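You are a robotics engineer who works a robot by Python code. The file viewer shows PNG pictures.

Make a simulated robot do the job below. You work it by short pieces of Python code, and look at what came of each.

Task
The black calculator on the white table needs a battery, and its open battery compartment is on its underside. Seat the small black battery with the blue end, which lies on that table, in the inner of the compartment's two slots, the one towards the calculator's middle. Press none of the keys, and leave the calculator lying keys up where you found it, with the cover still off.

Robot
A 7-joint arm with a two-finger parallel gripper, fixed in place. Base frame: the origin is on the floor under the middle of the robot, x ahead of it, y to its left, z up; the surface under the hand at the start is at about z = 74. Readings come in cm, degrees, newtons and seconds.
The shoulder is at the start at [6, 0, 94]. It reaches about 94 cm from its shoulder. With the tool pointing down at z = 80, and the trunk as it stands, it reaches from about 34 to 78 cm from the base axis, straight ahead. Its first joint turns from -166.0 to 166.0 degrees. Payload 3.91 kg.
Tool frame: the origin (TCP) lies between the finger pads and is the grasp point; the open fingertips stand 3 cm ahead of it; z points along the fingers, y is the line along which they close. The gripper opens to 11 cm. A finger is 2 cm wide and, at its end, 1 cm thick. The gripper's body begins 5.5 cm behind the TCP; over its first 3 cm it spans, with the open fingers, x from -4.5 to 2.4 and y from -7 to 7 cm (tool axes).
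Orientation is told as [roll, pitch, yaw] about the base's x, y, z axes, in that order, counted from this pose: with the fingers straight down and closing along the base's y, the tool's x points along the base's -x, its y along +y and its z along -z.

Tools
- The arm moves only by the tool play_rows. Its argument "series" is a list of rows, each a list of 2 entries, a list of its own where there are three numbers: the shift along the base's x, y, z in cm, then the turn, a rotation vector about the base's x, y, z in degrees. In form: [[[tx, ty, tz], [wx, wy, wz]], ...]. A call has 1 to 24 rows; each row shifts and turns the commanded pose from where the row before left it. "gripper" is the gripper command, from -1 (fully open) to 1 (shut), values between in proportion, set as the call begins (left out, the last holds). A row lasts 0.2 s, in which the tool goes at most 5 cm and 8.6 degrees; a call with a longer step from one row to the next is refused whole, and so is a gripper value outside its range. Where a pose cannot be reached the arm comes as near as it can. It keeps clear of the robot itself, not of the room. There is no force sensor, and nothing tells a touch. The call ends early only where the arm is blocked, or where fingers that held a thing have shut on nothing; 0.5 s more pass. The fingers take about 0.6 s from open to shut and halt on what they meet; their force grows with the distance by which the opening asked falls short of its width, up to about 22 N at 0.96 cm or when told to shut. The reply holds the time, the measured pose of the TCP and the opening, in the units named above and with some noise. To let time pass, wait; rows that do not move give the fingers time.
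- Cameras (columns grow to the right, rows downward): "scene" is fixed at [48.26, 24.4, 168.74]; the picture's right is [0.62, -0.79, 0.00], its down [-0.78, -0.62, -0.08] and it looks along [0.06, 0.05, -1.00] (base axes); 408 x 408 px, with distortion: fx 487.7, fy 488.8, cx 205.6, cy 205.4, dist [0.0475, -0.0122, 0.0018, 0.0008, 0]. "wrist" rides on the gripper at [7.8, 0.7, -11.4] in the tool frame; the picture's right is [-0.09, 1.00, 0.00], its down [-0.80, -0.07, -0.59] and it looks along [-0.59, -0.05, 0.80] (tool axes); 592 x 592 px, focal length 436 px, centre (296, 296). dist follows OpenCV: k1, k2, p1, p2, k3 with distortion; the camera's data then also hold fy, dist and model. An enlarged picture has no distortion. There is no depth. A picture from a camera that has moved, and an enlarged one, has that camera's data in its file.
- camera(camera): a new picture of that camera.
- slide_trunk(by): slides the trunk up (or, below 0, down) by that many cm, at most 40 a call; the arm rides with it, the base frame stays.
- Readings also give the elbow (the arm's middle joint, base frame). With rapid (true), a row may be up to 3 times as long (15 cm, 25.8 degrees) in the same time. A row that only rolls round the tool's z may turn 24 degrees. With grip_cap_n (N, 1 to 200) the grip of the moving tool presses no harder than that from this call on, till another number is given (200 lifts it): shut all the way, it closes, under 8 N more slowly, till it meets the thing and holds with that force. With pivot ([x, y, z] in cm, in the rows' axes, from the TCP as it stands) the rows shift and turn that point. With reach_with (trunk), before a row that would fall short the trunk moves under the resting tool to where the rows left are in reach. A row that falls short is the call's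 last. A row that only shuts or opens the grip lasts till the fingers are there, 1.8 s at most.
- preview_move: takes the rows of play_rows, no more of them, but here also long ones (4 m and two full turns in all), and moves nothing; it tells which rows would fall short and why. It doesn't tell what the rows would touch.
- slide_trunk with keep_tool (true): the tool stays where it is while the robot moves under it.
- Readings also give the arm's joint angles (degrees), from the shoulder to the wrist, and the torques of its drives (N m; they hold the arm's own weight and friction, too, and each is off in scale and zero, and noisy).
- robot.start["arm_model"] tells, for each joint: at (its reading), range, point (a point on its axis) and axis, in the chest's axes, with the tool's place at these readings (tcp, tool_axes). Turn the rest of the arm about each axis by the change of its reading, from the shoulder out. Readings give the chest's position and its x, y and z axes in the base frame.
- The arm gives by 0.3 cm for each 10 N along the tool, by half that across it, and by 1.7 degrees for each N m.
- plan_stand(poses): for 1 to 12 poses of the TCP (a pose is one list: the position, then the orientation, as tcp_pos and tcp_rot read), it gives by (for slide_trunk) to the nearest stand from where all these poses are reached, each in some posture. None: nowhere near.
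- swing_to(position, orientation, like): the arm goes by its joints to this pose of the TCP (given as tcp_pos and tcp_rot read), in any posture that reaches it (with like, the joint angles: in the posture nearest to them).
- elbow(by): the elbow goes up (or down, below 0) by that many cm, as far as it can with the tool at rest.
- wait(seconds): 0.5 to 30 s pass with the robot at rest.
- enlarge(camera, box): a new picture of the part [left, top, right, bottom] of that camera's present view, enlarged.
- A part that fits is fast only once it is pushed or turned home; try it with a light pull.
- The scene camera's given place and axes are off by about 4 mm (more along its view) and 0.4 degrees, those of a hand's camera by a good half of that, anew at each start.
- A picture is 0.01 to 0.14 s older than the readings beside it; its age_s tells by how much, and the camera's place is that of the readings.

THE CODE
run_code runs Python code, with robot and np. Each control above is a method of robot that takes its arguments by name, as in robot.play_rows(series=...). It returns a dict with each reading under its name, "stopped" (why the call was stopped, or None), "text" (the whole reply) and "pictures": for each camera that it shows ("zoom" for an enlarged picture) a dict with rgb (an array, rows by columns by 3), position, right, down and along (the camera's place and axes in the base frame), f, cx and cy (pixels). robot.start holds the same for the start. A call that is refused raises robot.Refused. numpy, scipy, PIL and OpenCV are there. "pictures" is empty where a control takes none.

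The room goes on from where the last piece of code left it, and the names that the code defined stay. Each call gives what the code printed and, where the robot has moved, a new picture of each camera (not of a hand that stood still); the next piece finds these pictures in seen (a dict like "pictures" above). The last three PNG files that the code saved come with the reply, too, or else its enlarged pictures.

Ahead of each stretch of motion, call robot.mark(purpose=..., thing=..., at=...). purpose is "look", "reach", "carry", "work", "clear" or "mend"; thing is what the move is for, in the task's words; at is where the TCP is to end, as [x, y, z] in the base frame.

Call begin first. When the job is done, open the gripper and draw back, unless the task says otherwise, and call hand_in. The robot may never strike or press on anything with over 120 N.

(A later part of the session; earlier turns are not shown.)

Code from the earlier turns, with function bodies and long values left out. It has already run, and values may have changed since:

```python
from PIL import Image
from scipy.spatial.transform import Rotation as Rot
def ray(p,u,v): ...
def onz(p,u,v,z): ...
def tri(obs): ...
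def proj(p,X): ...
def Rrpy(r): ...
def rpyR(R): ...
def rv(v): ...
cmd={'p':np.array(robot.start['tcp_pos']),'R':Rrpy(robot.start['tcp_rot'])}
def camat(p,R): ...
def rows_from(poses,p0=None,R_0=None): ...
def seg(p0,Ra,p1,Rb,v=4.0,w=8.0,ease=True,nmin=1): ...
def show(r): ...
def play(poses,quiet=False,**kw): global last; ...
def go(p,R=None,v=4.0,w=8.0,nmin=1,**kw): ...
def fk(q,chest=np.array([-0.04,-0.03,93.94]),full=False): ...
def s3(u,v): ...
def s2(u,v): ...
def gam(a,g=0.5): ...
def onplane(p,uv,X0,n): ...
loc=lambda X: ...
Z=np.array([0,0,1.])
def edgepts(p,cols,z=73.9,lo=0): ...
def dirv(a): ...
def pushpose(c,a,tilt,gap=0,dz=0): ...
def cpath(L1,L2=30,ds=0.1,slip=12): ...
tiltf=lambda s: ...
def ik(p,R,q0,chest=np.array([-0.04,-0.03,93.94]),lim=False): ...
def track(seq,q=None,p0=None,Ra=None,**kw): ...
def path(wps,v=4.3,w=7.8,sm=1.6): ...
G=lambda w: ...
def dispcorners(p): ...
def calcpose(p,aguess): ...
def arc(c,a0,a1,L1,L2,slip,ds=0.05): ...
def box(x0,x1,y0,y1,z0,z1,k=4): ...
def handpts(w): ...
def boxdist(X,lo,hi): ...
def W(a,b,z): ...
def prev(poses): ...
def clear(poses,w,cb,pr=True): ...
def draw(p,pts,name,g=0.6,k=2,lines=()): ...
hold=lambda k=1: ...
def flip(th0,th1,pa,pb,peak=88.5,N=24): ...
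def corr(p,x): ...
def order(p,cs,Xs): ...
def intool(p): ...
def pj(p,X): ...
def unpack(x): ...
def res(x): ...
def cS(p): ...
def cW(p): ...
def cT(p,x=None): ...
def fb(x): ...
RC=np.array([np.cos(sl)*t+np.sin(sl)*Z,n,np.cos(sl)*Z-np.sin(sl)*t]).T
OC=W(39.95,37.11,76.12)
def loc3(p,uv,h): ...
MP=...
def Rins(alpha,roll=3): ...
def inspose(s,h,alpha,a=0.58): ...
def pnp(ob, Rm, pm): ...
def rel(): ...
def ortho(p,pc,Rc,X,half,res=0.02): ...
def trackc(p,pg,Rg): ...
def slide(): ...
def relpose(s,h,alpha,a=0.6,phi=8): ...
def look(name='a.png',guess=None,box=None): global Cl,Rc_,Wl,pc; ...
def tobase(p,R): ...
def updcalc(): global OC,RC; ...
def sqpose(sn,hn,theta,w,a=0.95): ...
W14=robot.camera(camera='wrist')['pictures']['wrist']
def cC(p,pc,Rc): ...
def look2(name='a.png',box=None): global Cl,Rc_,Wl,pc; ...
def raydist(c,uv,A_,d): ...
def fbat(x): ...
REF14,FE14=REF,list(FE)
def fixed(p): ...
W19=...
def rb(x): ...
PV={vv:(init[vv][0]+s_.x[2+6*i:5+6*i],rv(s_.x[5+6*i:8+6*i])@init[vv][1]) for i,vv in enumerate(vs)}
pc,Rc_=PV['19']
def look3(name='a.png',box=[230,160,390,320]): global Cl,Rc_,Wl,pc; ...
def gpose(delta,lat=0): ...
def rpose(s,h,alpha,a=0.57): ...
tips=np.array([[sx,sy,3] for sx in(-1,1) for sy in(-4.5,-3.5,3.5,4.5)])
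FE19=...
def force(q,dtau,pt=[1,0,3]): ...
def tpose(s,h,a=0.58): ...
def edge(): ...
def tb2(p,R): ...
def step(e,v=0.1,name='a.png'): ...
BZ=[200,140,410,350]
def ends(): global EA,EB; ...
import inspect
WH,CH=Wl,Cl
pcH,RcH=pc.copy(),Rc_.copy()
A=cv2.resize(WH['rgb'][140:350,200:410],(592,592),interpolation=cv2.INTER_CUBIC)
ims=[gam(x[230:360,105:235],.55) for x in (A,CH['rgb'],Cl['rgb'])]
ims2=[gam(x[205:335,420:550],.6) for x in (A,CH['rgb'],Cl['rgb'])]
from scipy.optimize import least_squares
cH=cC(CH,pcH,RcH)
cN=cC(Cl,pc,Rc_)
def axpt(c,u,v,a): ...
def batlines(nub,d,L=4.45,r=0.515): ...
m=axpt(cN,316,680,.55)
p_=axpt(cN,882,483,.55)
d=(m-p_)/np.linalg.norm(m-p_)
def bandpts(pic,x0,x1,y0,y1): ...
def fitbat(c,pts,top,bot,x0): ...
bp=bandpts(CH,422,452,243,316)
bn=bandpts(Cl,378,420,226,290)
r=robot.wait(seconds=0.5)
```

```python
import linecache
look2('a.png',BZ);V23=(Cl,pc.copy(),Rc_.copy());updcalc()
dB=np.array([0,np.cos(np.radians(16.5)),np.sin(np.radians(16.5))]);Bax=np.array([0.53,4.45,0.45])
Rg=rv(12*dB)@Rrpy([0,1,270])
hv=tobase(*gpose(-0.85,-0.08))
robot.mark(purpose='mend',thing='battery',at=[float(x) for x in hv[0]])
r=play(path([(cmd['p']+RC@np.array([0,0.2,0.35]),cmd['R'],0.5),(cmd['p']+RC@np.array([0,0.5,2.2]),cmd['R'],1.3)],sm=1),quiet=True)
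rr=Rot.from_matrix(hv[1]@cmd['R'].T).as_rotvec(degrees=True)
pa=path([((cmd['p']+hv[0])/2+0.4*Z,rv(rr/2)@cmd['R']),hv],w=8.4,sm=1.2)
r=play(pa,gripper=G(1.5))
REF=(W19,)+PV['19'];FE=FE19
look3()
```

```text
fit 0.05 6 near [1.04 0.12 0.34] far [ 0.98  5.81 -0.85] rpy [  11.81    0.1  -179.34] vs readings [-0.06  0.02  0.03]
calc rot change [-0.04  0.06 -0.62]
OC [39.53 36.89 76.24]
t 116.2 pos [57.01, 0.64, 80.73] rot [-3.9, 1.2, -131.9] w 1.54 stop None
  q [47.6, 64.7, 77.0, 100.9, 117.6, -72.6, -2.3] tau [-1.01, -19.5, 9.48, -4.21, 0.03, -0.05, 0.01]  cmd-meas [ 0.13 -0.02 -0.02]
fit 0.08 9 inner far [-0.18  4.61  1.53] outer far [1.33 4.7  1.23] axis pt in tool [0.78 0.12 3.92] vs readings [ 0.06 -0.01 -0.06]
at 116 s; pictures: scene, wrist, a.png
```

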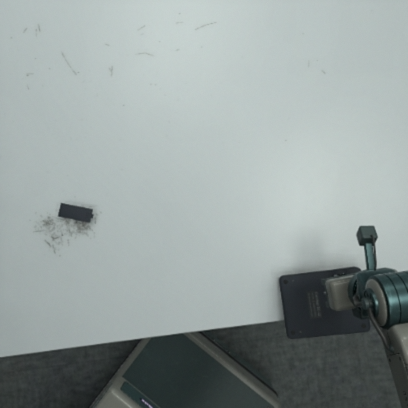

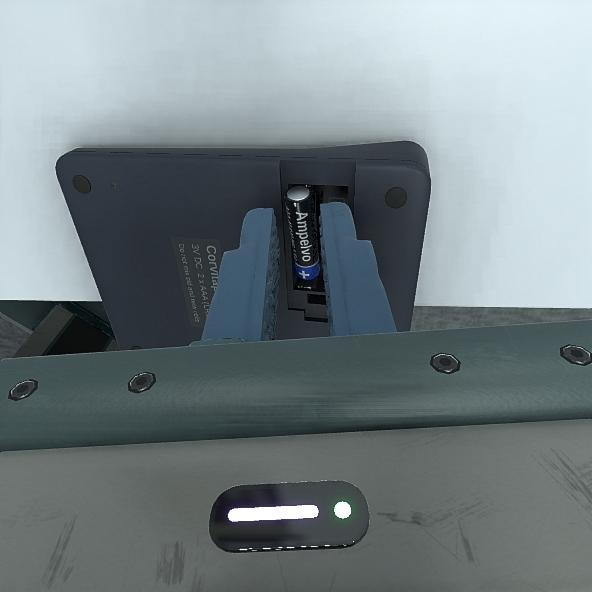

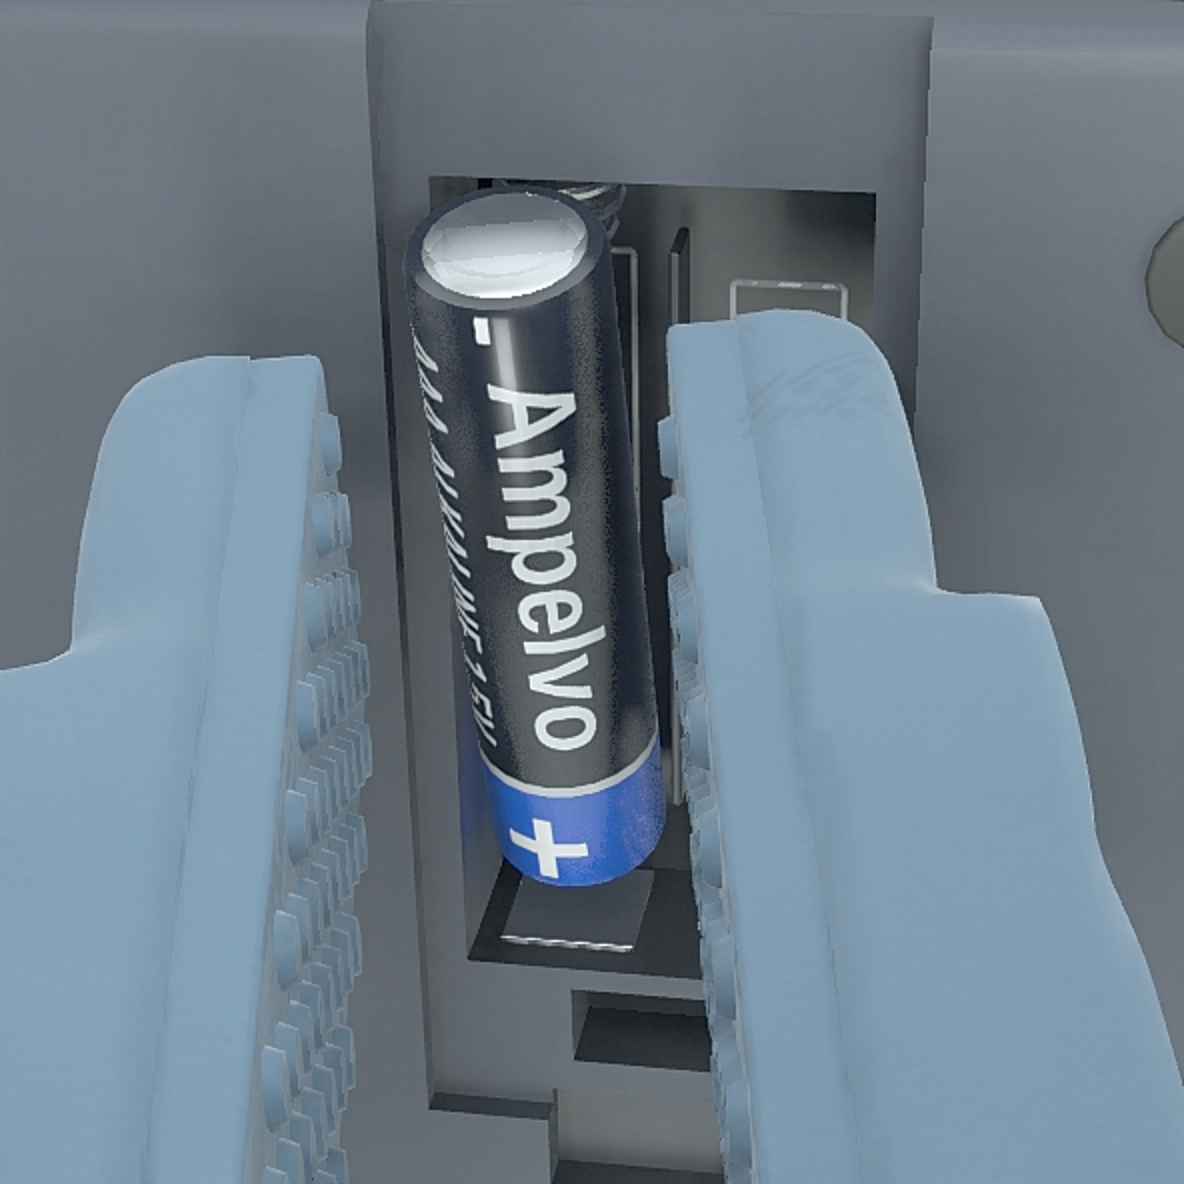

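```python
c1=cC(Cl,pc,Rc_);c2=cC(*V23);V24=(Cl,pc.copy(),Rc_.copy())
Ng=tri([(c1,*s2(505,243)),(c2,*s2(314,680))]);Mi=tri([(c1,*s2(482,331)),(c2,*s2(367,715))]);Pl=tri([(c1,*s2(548,848)),(c2,*s2(880,530))]);print(Ng,Mi,Pl)
dB=Mi[0]-Pl[0];dB/=np.linalg.norm(dB);Nneg=Ng[0];Bax=Nneg-0.35*dB;print(dB,np.degrees(np.arcsin(dB[2])))
Rg=rv(12*dB)@Rrpy([0,1,270]);p_,R_=gpose(0.26,-0.08)
for nm_,X in [('inner far',(1,-.43,3)),('inner near',(-1,-.43,3)),('outer far',(1,1.75,3)),('outer near',(-1,1.75,3))]: print(nm_,p_+R_@X)
e_=robot.enlarge(camera='wrist',box=[270,160,370,260])['pictures']['zoom'];draw(e_,[],'b.png',g=.5)
print(tips)
```

```text
(array([0.47, 4.75, 0.45]), [0.005369883888610639, 0.005369883888611486]) (array([0.43, 4.48, 0.92]), [0.00507393693869495, 0.005073936938693311]) (array([ 0.51,  0.79, -0.12]), [0.018822111625344702, 0.018822111625344293])
[-0.02  0.96  0.27] 15.734072163407248
inner far [-0.09  4.58  0.2 ]
inner near [0.02 2.58 0.17]
outer far [ 2.04  4.7  -0.23]
outer near [ 2.15  2.71 -0.27]
[[-1.  -4.5  3. ]
 [-1.  -3.5  3. ]
 [-1.   3.5  3. ]
 [-1.   4.5  3. ]
 [ 1.  -4.5  3. ]
 [ 1.  -3.5  3. ]
 [ 1.   3.5  3. ]
 [ 1.   4.5  3. ]]
at 116 s; pictures: b.png
```

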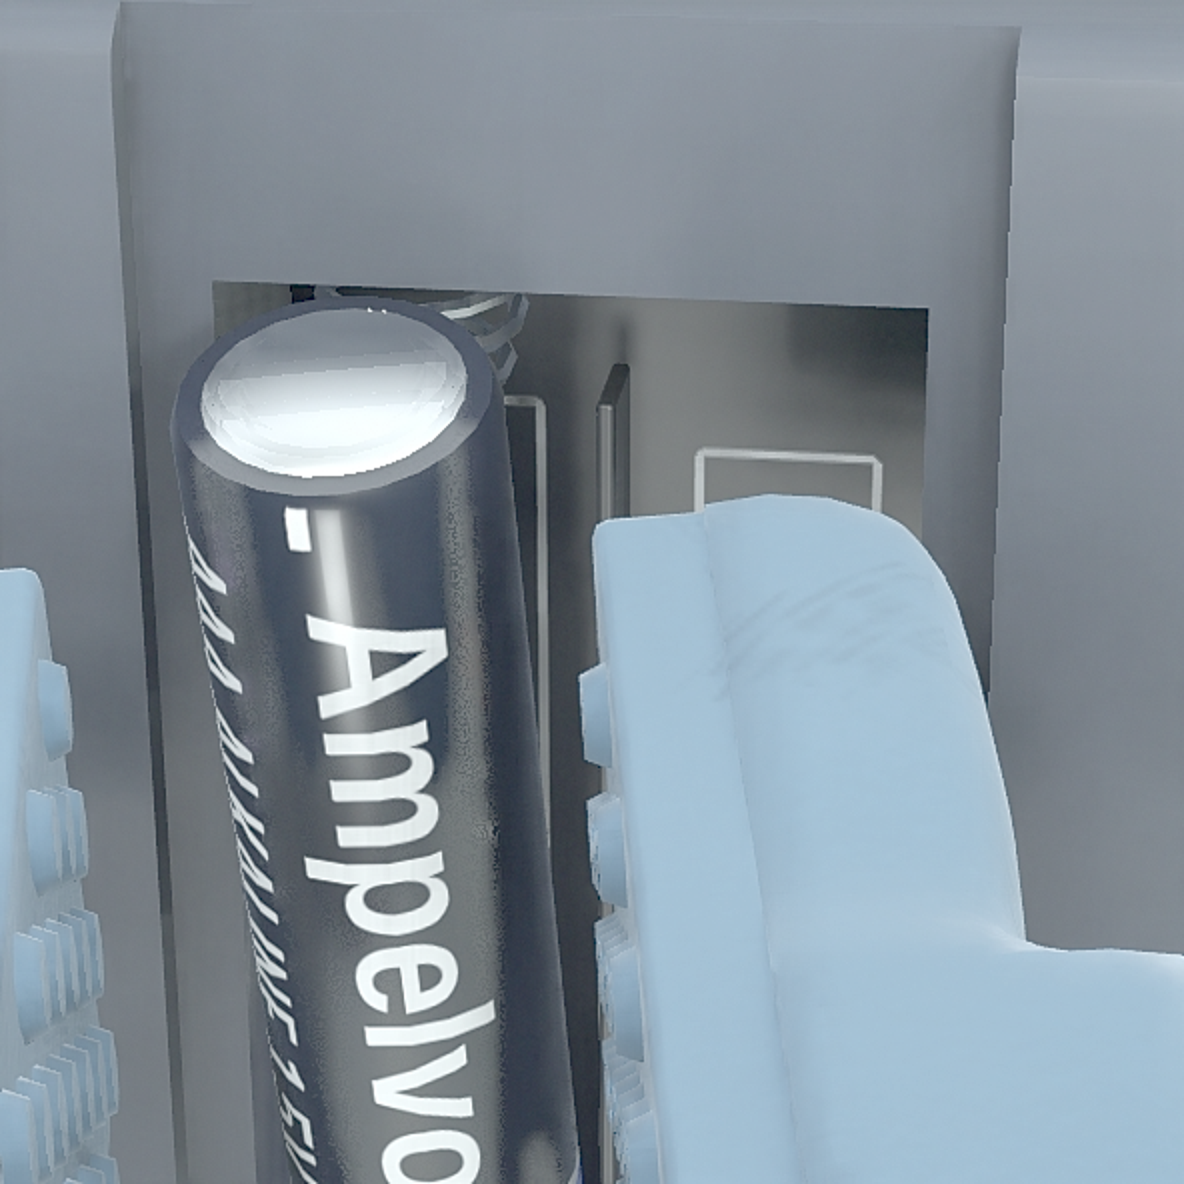

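```python
tg=tobase(*gpose(0.22,-0.06))
robot.mark(purpose='mend',thing='battery',at=[float(x) for x in tg[0]])
r=play(path([tobase(*gpose(-0.45,-0.06)),tg],v=0.3,w=2));look3()
q_=Rc_.T@(Bax-pc)
if q_[2]<2.88 and abs(q_[1])<0.22:
    r=play(hold(2),gripper=G(0.35));look3('b.png')
```

```text
t 117.7 pos [57.08, 0.58, 79.53] rot [-4.0, 1.1, -132.0] w 1.54 stop None
  q [47.3, 65.4, 75.8, 101.2, 116.7, -71.6, -1.9] tau [-0.52, -19.25, 9.76, -4.06, 0.01, 0.02, -0.06]  cmd-meas [ 0.02  0.06 -0.06]
fit 0.09 9 inner far [-0.37  4.54  0.35] outer far [1.14 4.63 0.05] axis pt in tool [0.83 0.05 2.83] vs readings [-0.07 -0.08 -0.04]
t 118.7 pos [57.11, 0.58, 79.51] rot [-4.0, 0.4, -132.0] w 0.94 stop None
  q [46.9, 65.4, 75.6, 100.8, 116.9, -72.1, -2.0] tau [-0.4, -19.4, 9.82, -3.77, 0.01, -0.07, -0.03]  cmd-meas [-0.01  0.06 -0.04]
fit 0.09 9 inner far [0.08 4.59 0.24] outer far [1.   4.64 0.05] axis pt in tool [ 0.8  -0.12  2.81] vs readings [ 0.07 -0.04 -0.06]
at 119 s; pictures: scene, wrist, a.png, b.png
```

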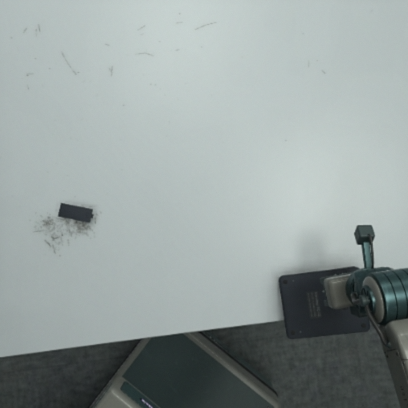

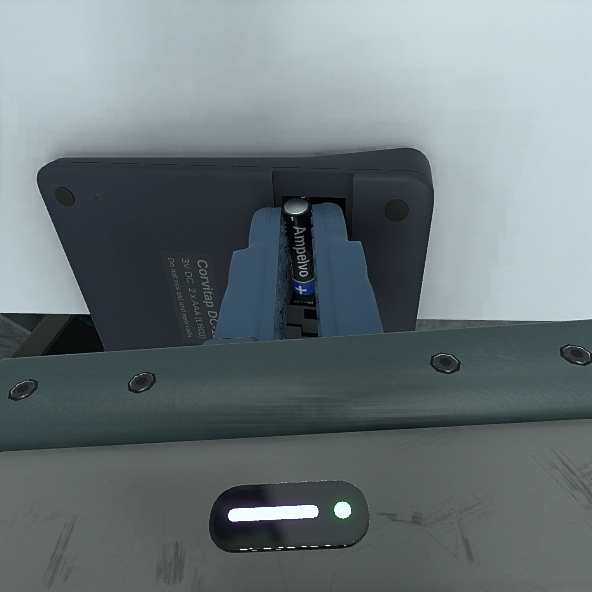

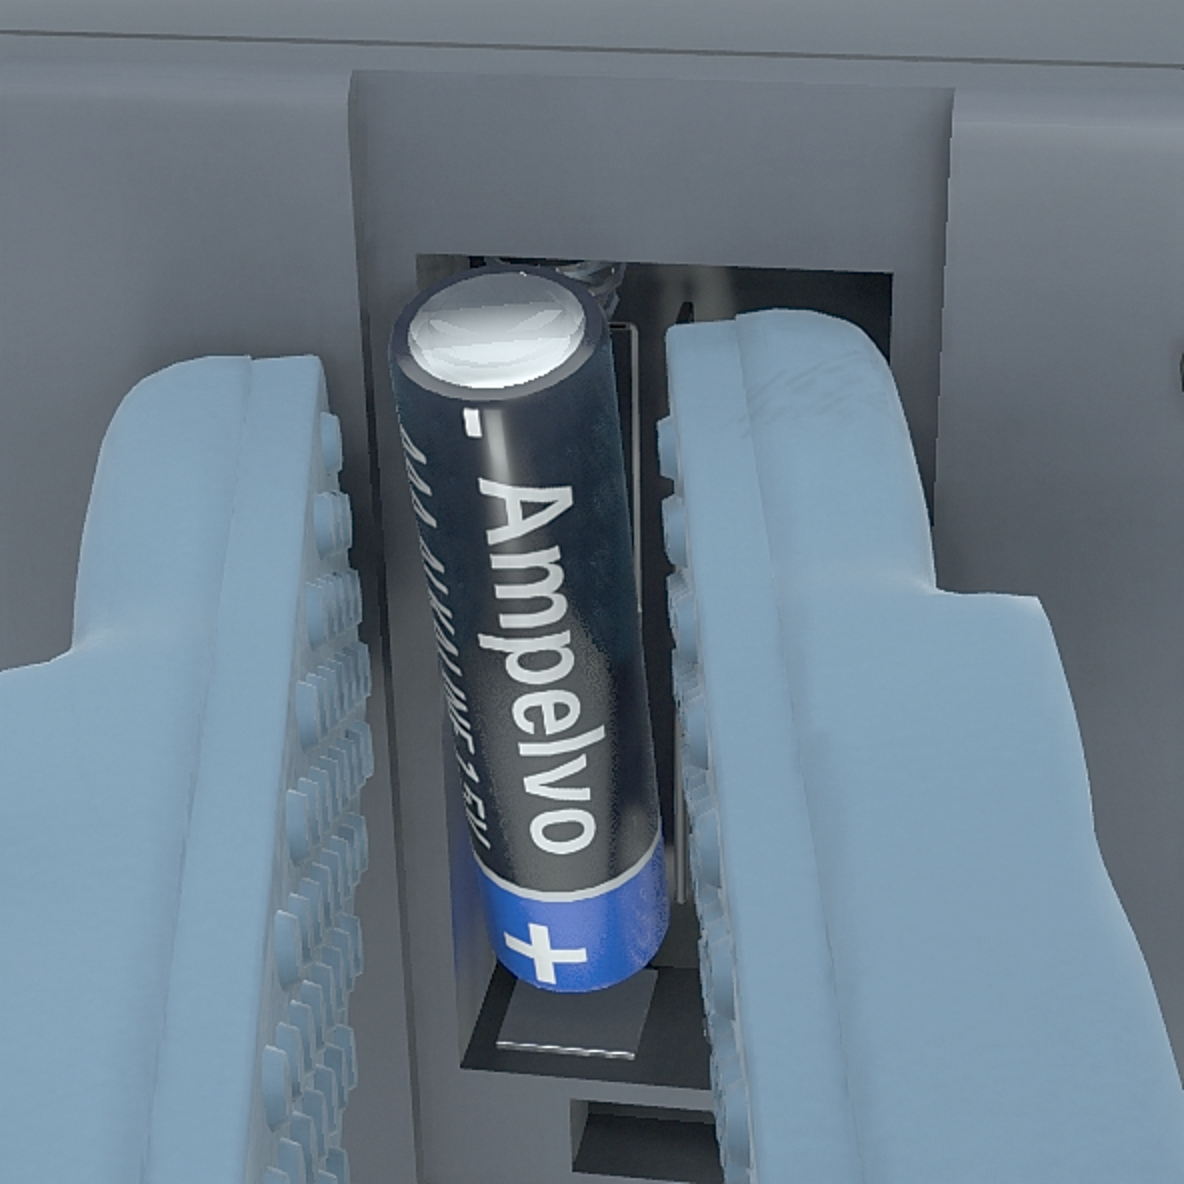

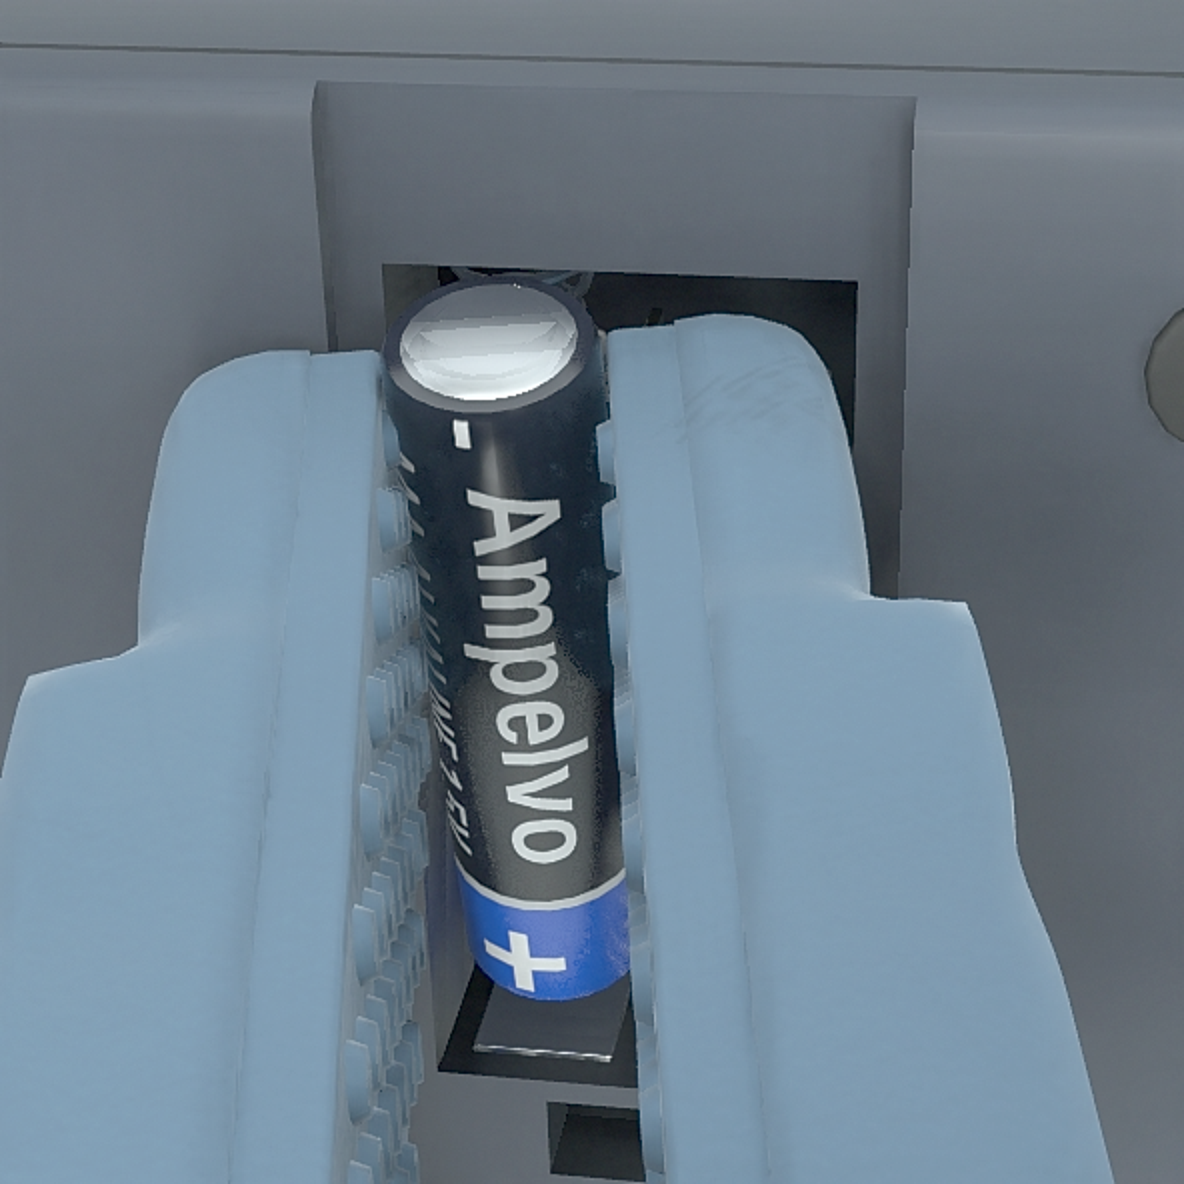

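```python
updcalc()
ct_=cT(Cl);bneg=onplane(ct_,s2(490,340),np.array([0,0,Rc_[:,2]@(Nneg-pc)]),np.array([0,0,1.]));print(bneg);bneg[1]=0
bax=Rc_.T@dB;bax[1]=0;bax/=np.linalg.norm(bax);btip=bneg-4.42*bax;Rg0=Rc_.copy()
wp=[tobase(*rpose(4.78,0.74,-14)),tobase(*rpose(4.65,0.8,2)),tobase(*rpose(3.9,0.68,2.3,0.58))]
robot.mark(purpose='mend',thing='battery',at=[float(x) for x in wp[-1][0]])
r=play(path(wp,v=0.35,w=5));look3();print(pc+Rc_@bneg,pc+Rc_@btip)
```

```text
calc rot change [-0.26  0.31  0.42]
OC [39.46 36.91 76.32]
[ 1.11 -0.    2.72]
t 120.8 pos [57.03, 0.67, 79.89] rot [-4.8, -16.9, -133.9] w 0.94 stop None
  q [36.0, 64.3, 69.0, 90.6, 121.5, -87.8, -1.1] tau [-0.24, -21.37, 9.32, -3.78, 0.07, -0.48, -0.04]  cmd-meas [0.05 0.05 0.05]
fit 0.04 8 inner far [0.06 3.77 0.49] outer far [0.98 3.77 0.3 ] axis pt in tool [ 1.62 -0.05  2.86] vs readings [0.06 0.07 0.02]
[0.57 3.96 0.62] [ 0.57 -0.46  0.77]
at 121 s; pictures: scene, wrist, a.png
```

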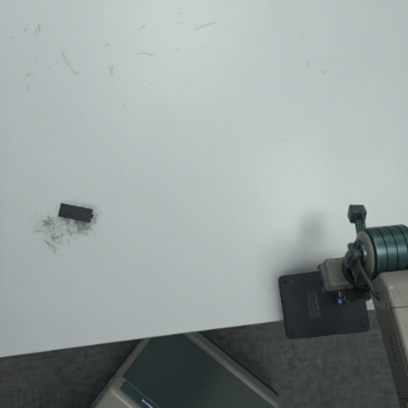

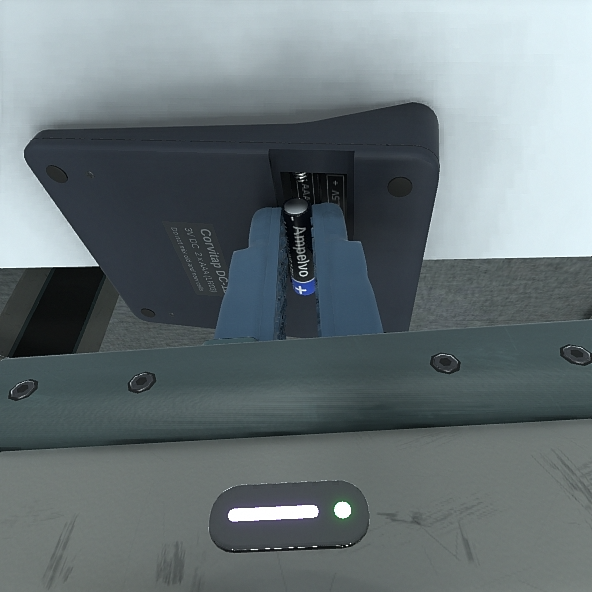

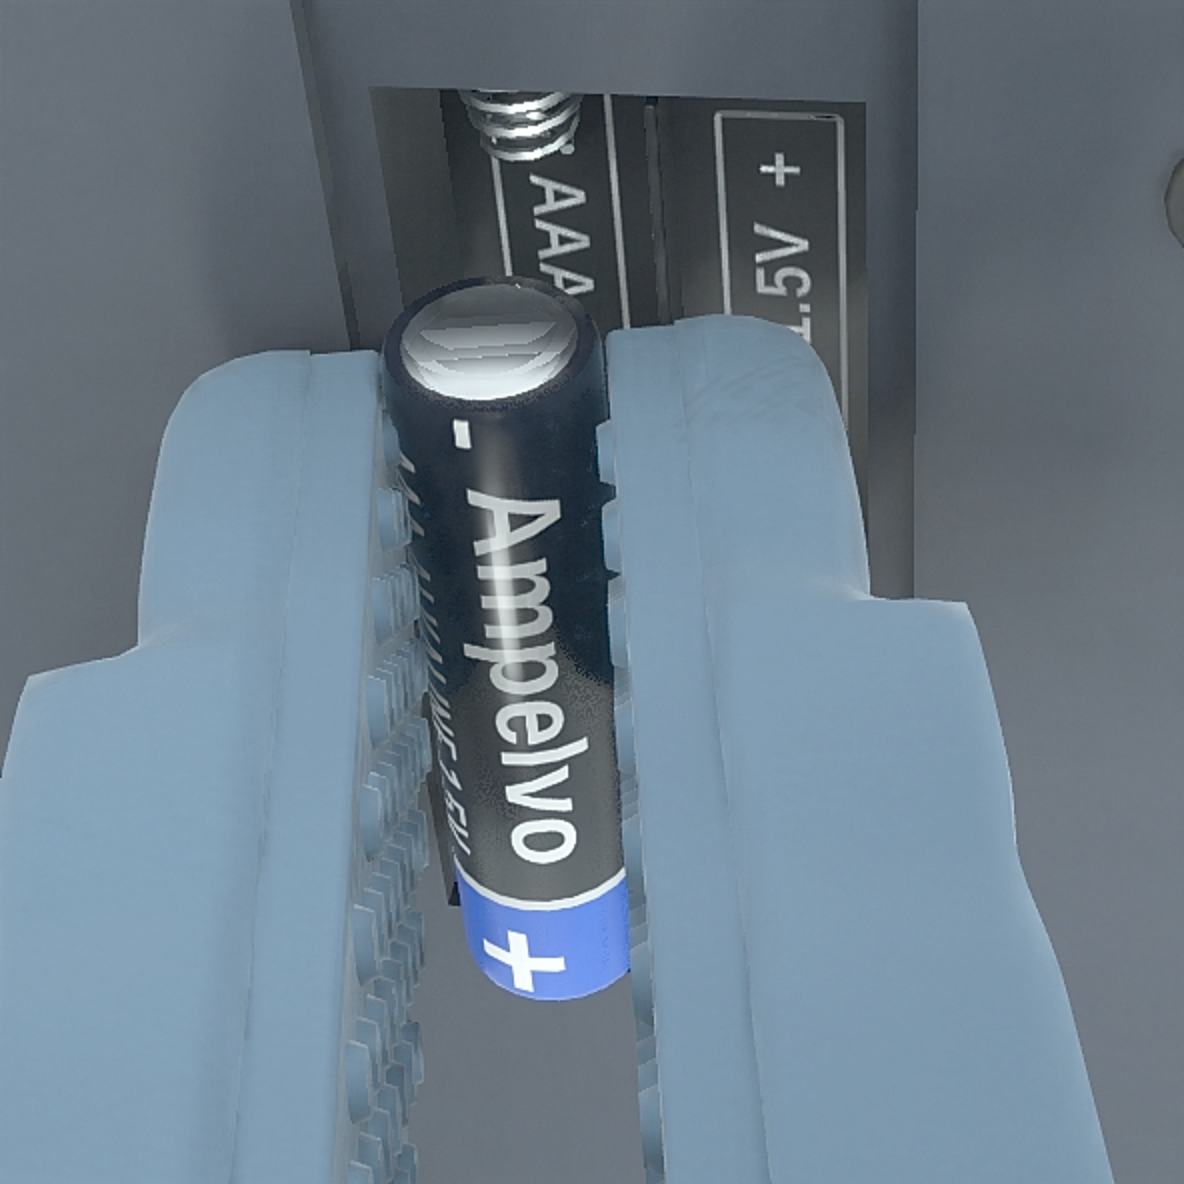

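```python
wp=[tobase(*rpose(3.85,0.4,2.3,0.6))]
robot.mark(purpose='mend',thing='battery',at=[float(x) for x in wp[-1][0]])
r=play(path(wp,v=0.3,w=4)+[wp[-1]]);look3();N_=pc+Rc_@bneg;print(N_,pc+Rc_@btip)
if 3.65<N_[1]<3.97 and 0.47<N_[0]<0.7 and N_[2]<0.55:
    r=play(hold(2),gripper=G(1.35));look3('a.png');print(slide().ravel())
```

```text
t 121.7 pos [57.02, 0.43, 79.77] rot [-4.8, -17.3, -133.8] w 0.94 stop None
  q [36.0, 64.4, 68.7, 90.5, 121.5, -88.1, -1.3] tau [-0.68, -20.9, 8.67, -4.4, 0.07, -0.51, -0.06]  cmd-meas [ 0.03  0.18 -0.05]
fit 0.08 8 inner far [0.15 3.55 0.36] outer far [1.07 3.55 0.17] axis pt in tool [ 1.8  -0.16  2.69] vs readings [-0.01  0.05  0.04]
[0.66 3.74 0.49] [ 0.66 -0.68  0.67]
t 122.5 pos [57.02, 0.43, 79.75] rot [-4.8, -17.4, -133.8] w 1.36 stop None
  q [35.9, 64.4, 68.7, 90.5, 121.5, -88.1, -1.3] tau [-0.37, -21.12, 8.76, -4.03, 0.03, -0.41, 0.01]  cmd-meas [ 0.03  0.18 -0.03]
fit 0.12 8 inner far [-0.75  3.45  0.44] outer far [0.59 3.47 0.16] axis pt in tool [1.85 0.55 2.56] vs readings [-0.68 -0.03  0.09]
[0.32 0.13 0.01 0.13]
at 123 s; pictures: scene, wrist, a.png
```

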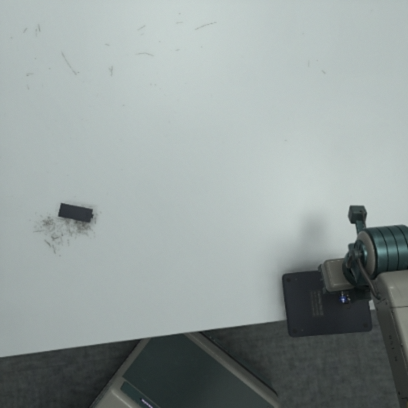

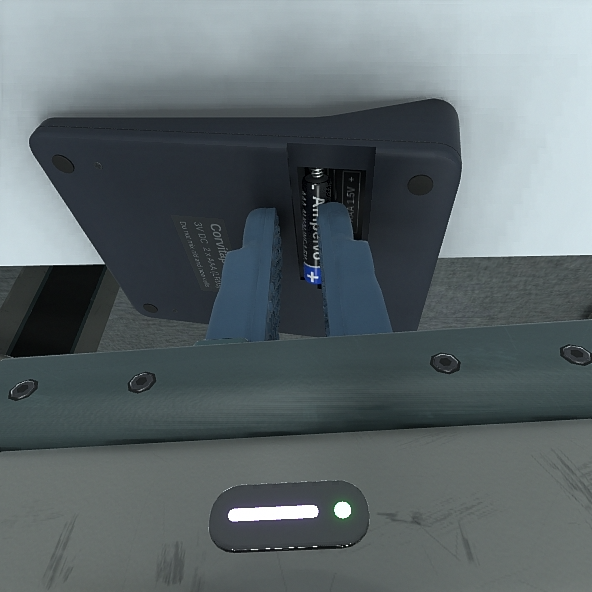

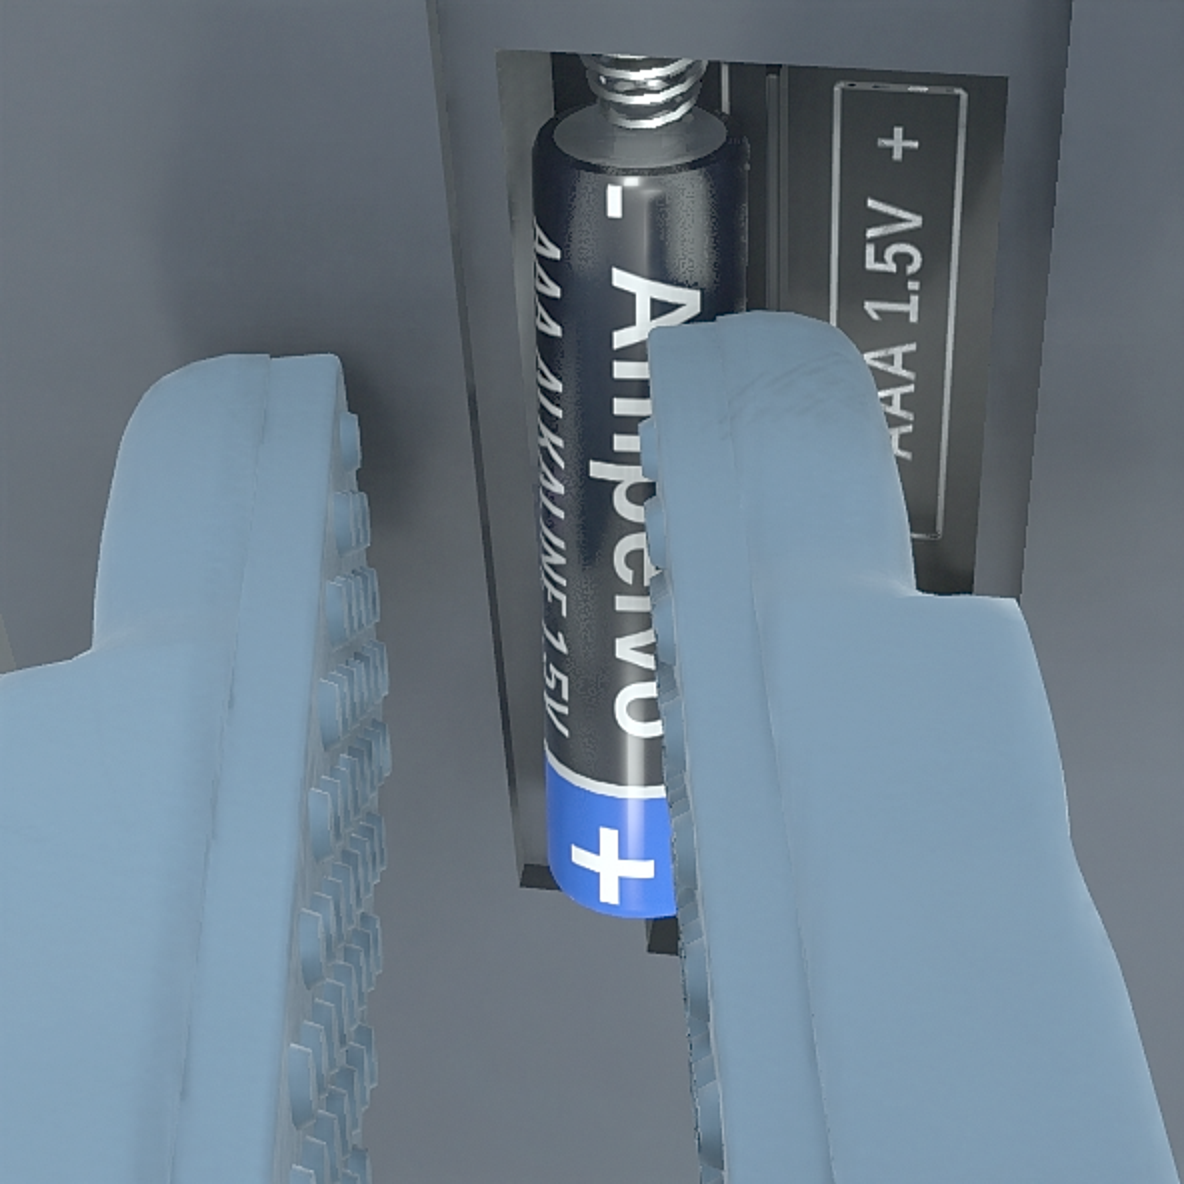

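```python
look3('a.png');updcalc();look3('a.png');updcalc();print(slide().ravel())
c_=cT(V23[0]);ey=np.array([0,1.,0])
for dy in (0,0.03,0.06):
    print(dy,[onplane(c_,s2(*uv),[0,sg*(5.81/2+dy),0],ey) for uv,sg in [((1017,335),1),((1007,615),1),((80,413),-1),((135,650),-1)]])
c3=cT(V24[0])
print([onplane(c3,s2(*uv),[0,0,3],np.array([0,0,1.])) for uv in [(667,325),(737,318),(810,310),(865,332),(895,390),(320,357),(250,358),(190,360),(135,385)]])
print([onplane(c3,s2(*uv),[1,0,3],np.array([1.,0,0])) for uv in [(667,325),(737,318),(810,310),(865,332),(895,390),(320,357),(250,358),(190,360),(135,385)]])
draw(V23[0],[],'b.png',g=.8,k=3)
```

```text
fit 0.11 8 inner far [-0.75  3.45  0.44] outer far [0.58 3.47 0.16] axis pt in tool [1.85 0.55 2.56] vs readings [-0.68 -0.03  0.09]
calc rot change [ 0.02  0.03 -1.45]
OC [40.06 36.94 76.32]
fit 0.1 8 inner far [-0.75  3.45  0.44] outer far [0.58 3.48 0.17] axis pt in tool [1.84 0.55 2.57] vs readings [-0.    0.01  0.01]
calc rot change [ 0.01  0.06 -0.04]
OC [40.06 36.94 76.31]
[0.32 0.13 0.01 0.13]
0 [array([1.14, 2.9 , 2.6 ]), array([-0.89,  2.9 ,  2.71]), array([ 1.11, -2.9 ,  2.69]), array([-0.67, -2.9 ,  2.77])]
0.03 [array([1.06, 2.93, 2.78]), array([-1.  ,  2.93,  2.89]), array([ 1.05, -2.93,  2.81]), array([-0.74, -2.93,  2.9 ])]
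0.06 [array([0.98, 2.96, 2.96]), array([-1.1 ,  2.96,  3.07]), array([ 0.99, -2.96,  2.93]), array([-0.81, -2.96,  3.02])]
[array([0.98, 0.84, 3.  ]), array([0.99, 1.18, 3.  ]), array([1.  , 1.53, 3.  ]), array([0.86, 1.79, 3.  ]), array([0.54, 1.93, 3.  ]), array([ 0.97, -0.84,  3.  ]), array([ 0.99, -1.18,  3.  ]), array([ 1.01, -1.47,  3.  ]), array([ 0.9 , -1.75,  3.  ])]
[array([1.  , 0.84, 2.96]), array([1.  , 1.18, 2.97]), array([1.  , 1.53, 3.  ]), array([1.  , 1.76, 2.7 ]), array([1.  , 1.84, 2.06]), array([ 1.  , -0.83,  2.93]), array([ 1.  , -1.17,  2.98]), array([ 1.  , -1.47,  3.02]), array([ 1.  , -1.72,  2.79])]
at 123 s; pictures: a.png, b.png
```

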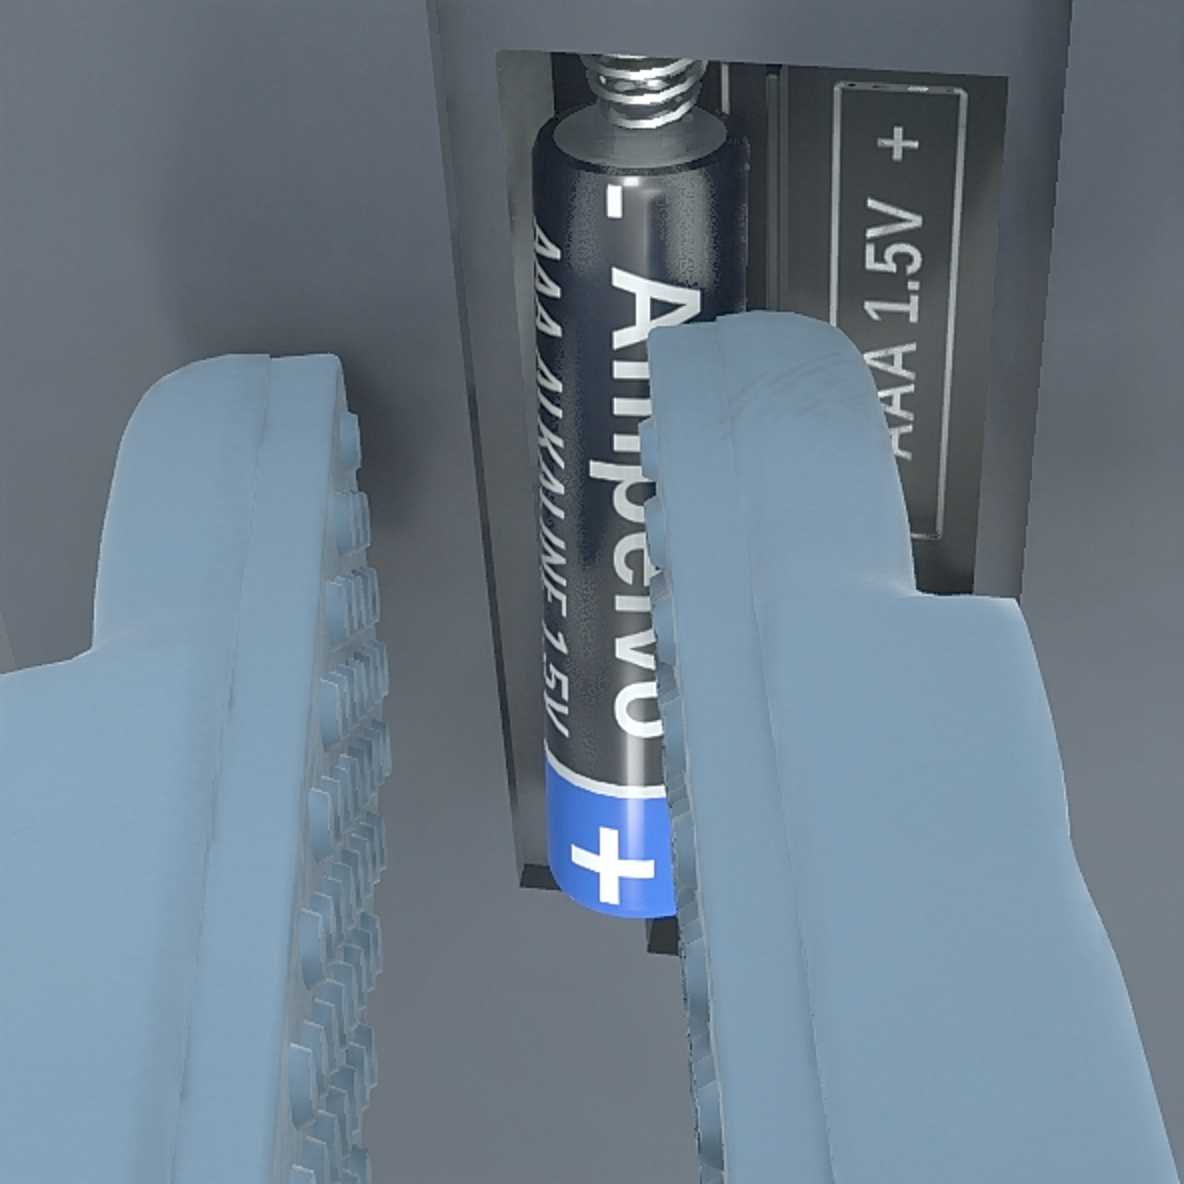

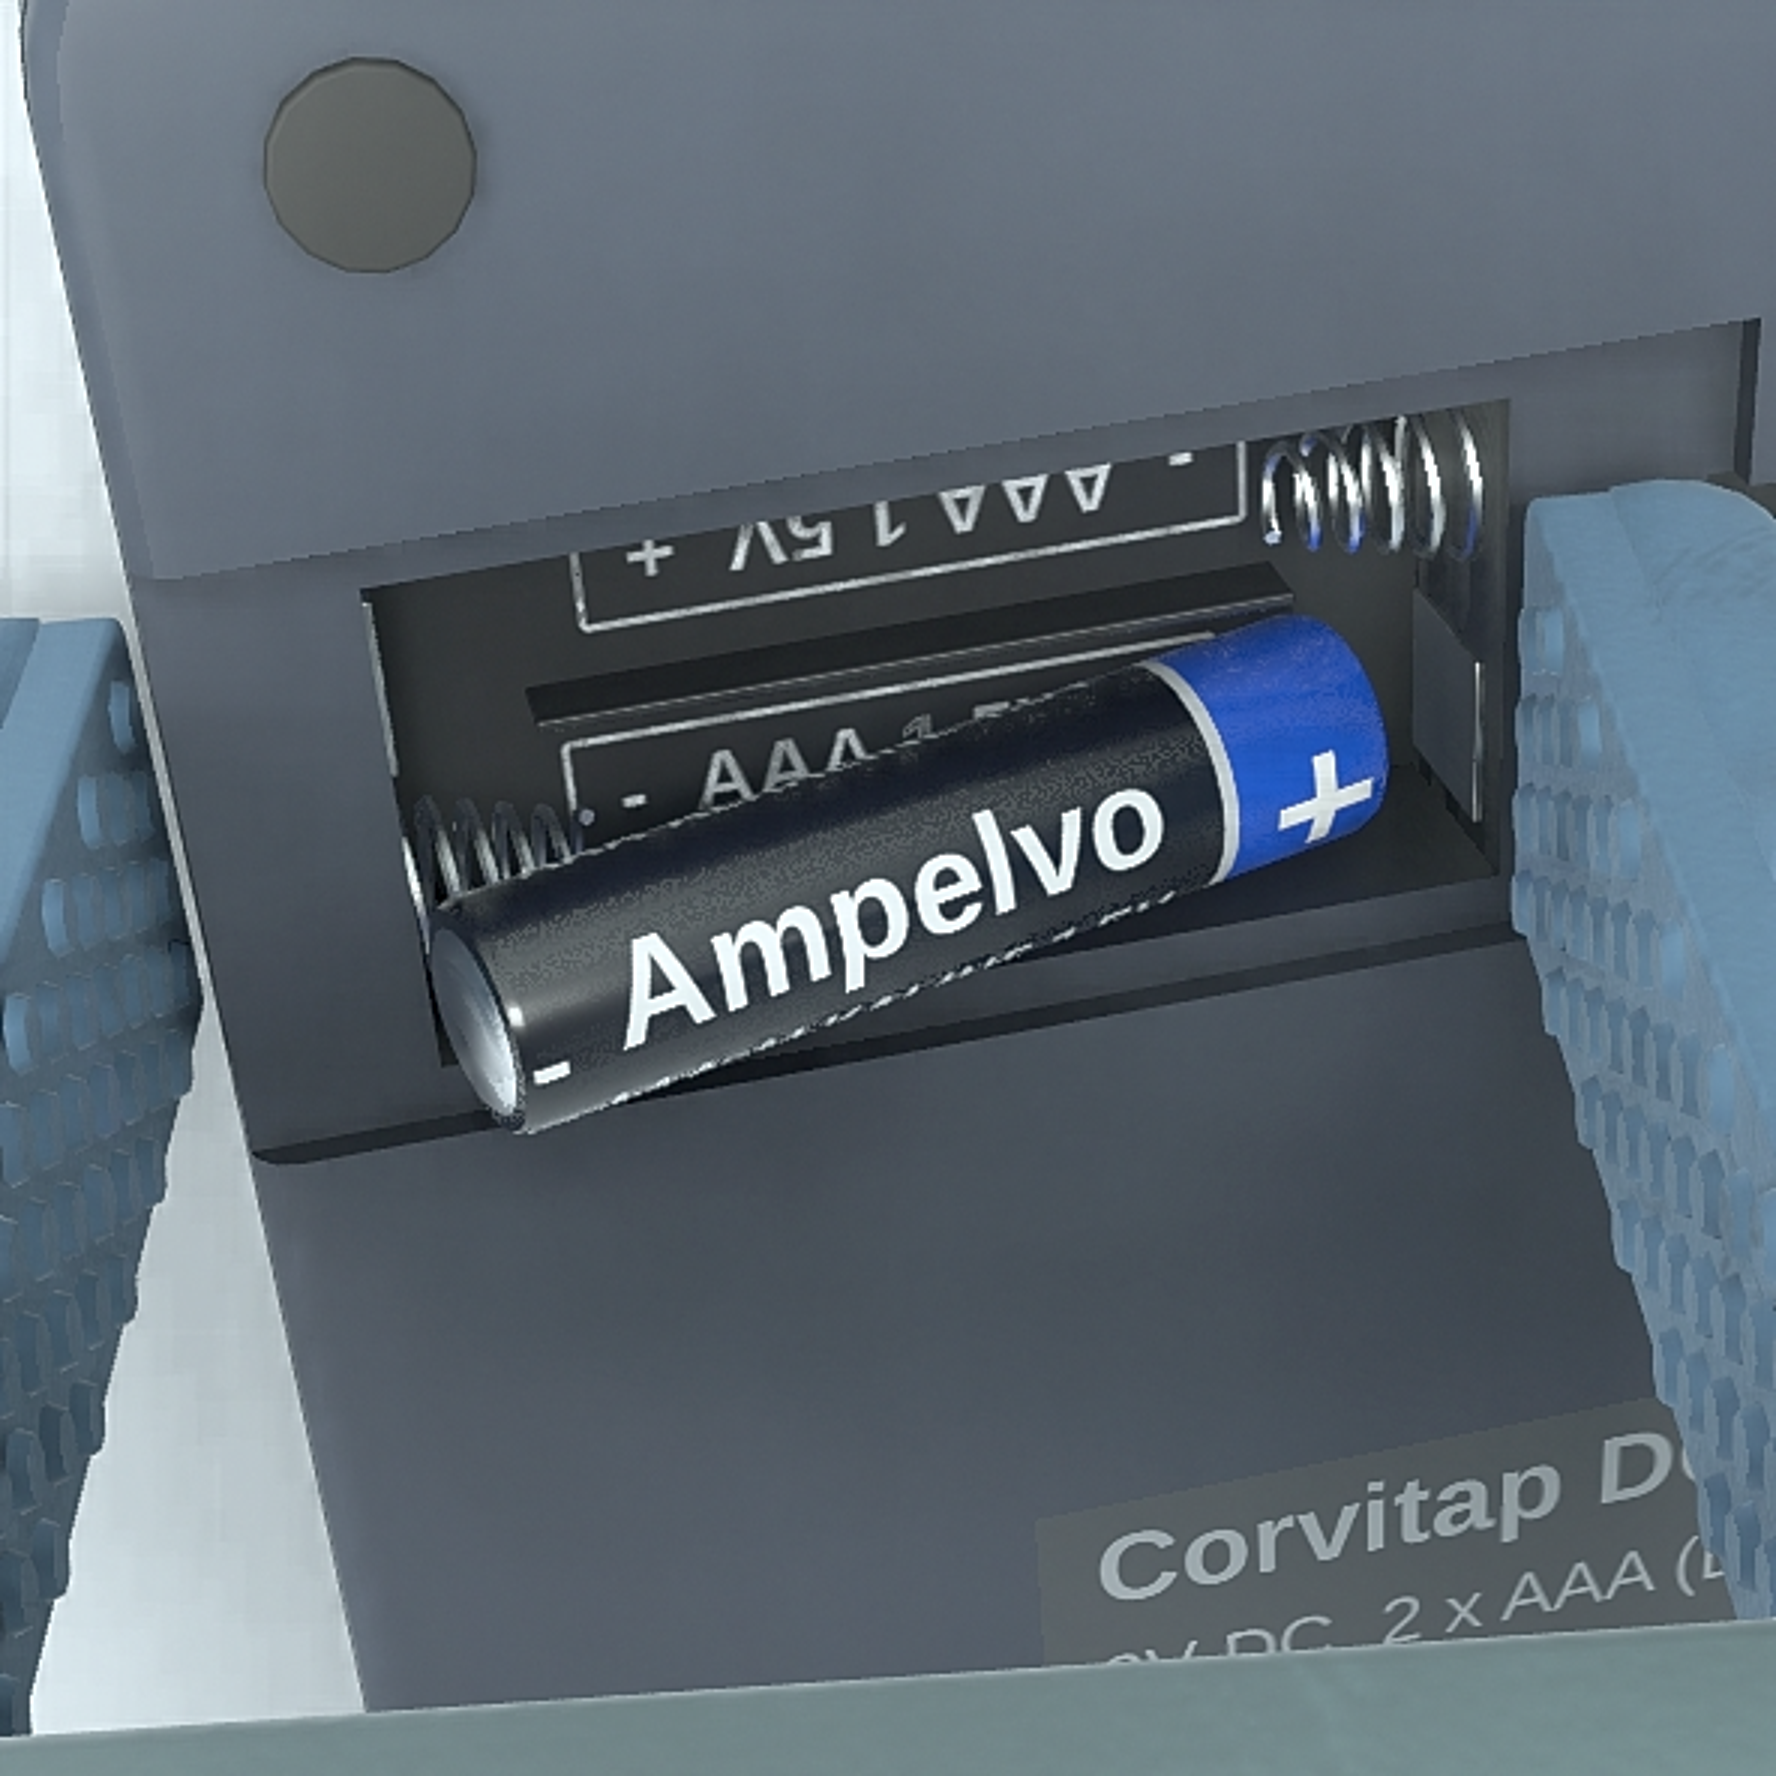

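```python
hv=tobase(*sqpose(-0.42,1.55,10.2,4.6,a=0.92))
robot.mark(purpose='reach',thing='battery',at=[float(x) for x in hv[0]])
up=cmd['p']+RC@np.array([0.1,0.2,1.25]);rr=Rot.from_matrix(hv[1]@cmd['R'].T).as_rotvec(degrees=True)
r=play(path([(up,cmd['R'],0.8)],sm=1),quiet=True)
pa=path([((up+hv[0])/2+0.4*Z,rv(rr/2)@cmd['R']),hv],w=8.4,sm=1.2);hh=[]
tp=np.array([[x,sg*y,3.05] for x in np.linspace(-1,1,5) for y in (2.3,2.8,3.3) for sg in (1,-1)])
def surf(X): return np.where((abs(X[:,0]-.55)<.6)&(X[:,1]>-.35)&(X[:,1]<3),1.1-.315*X[:,1].clip(0),0.15)
for p_,R_ in [(cmd['p'],cmd['R'])]+pa:
    X=((tp@R_.T+p_)-OC)@RC;hh.append((X[:,2]-surf(X)).min())
print(np.array(hh))
if min(hh)>0.35:
    r=play(pa,gripper=G(4.6))
    REF=(W14,)+PV['14'];FE=[MP['footFO'],MP['footNO']]+FE14[2:];print(np.array(FE))
    look2(box=BZ)
```

```text
[0.67 0.72 0.87 1.02 1.18 1.34 1.29 1.13 0.91 0.75 0.6  0.48 0.37 0.33]
at 124 s; pictures: scene, wrist
```

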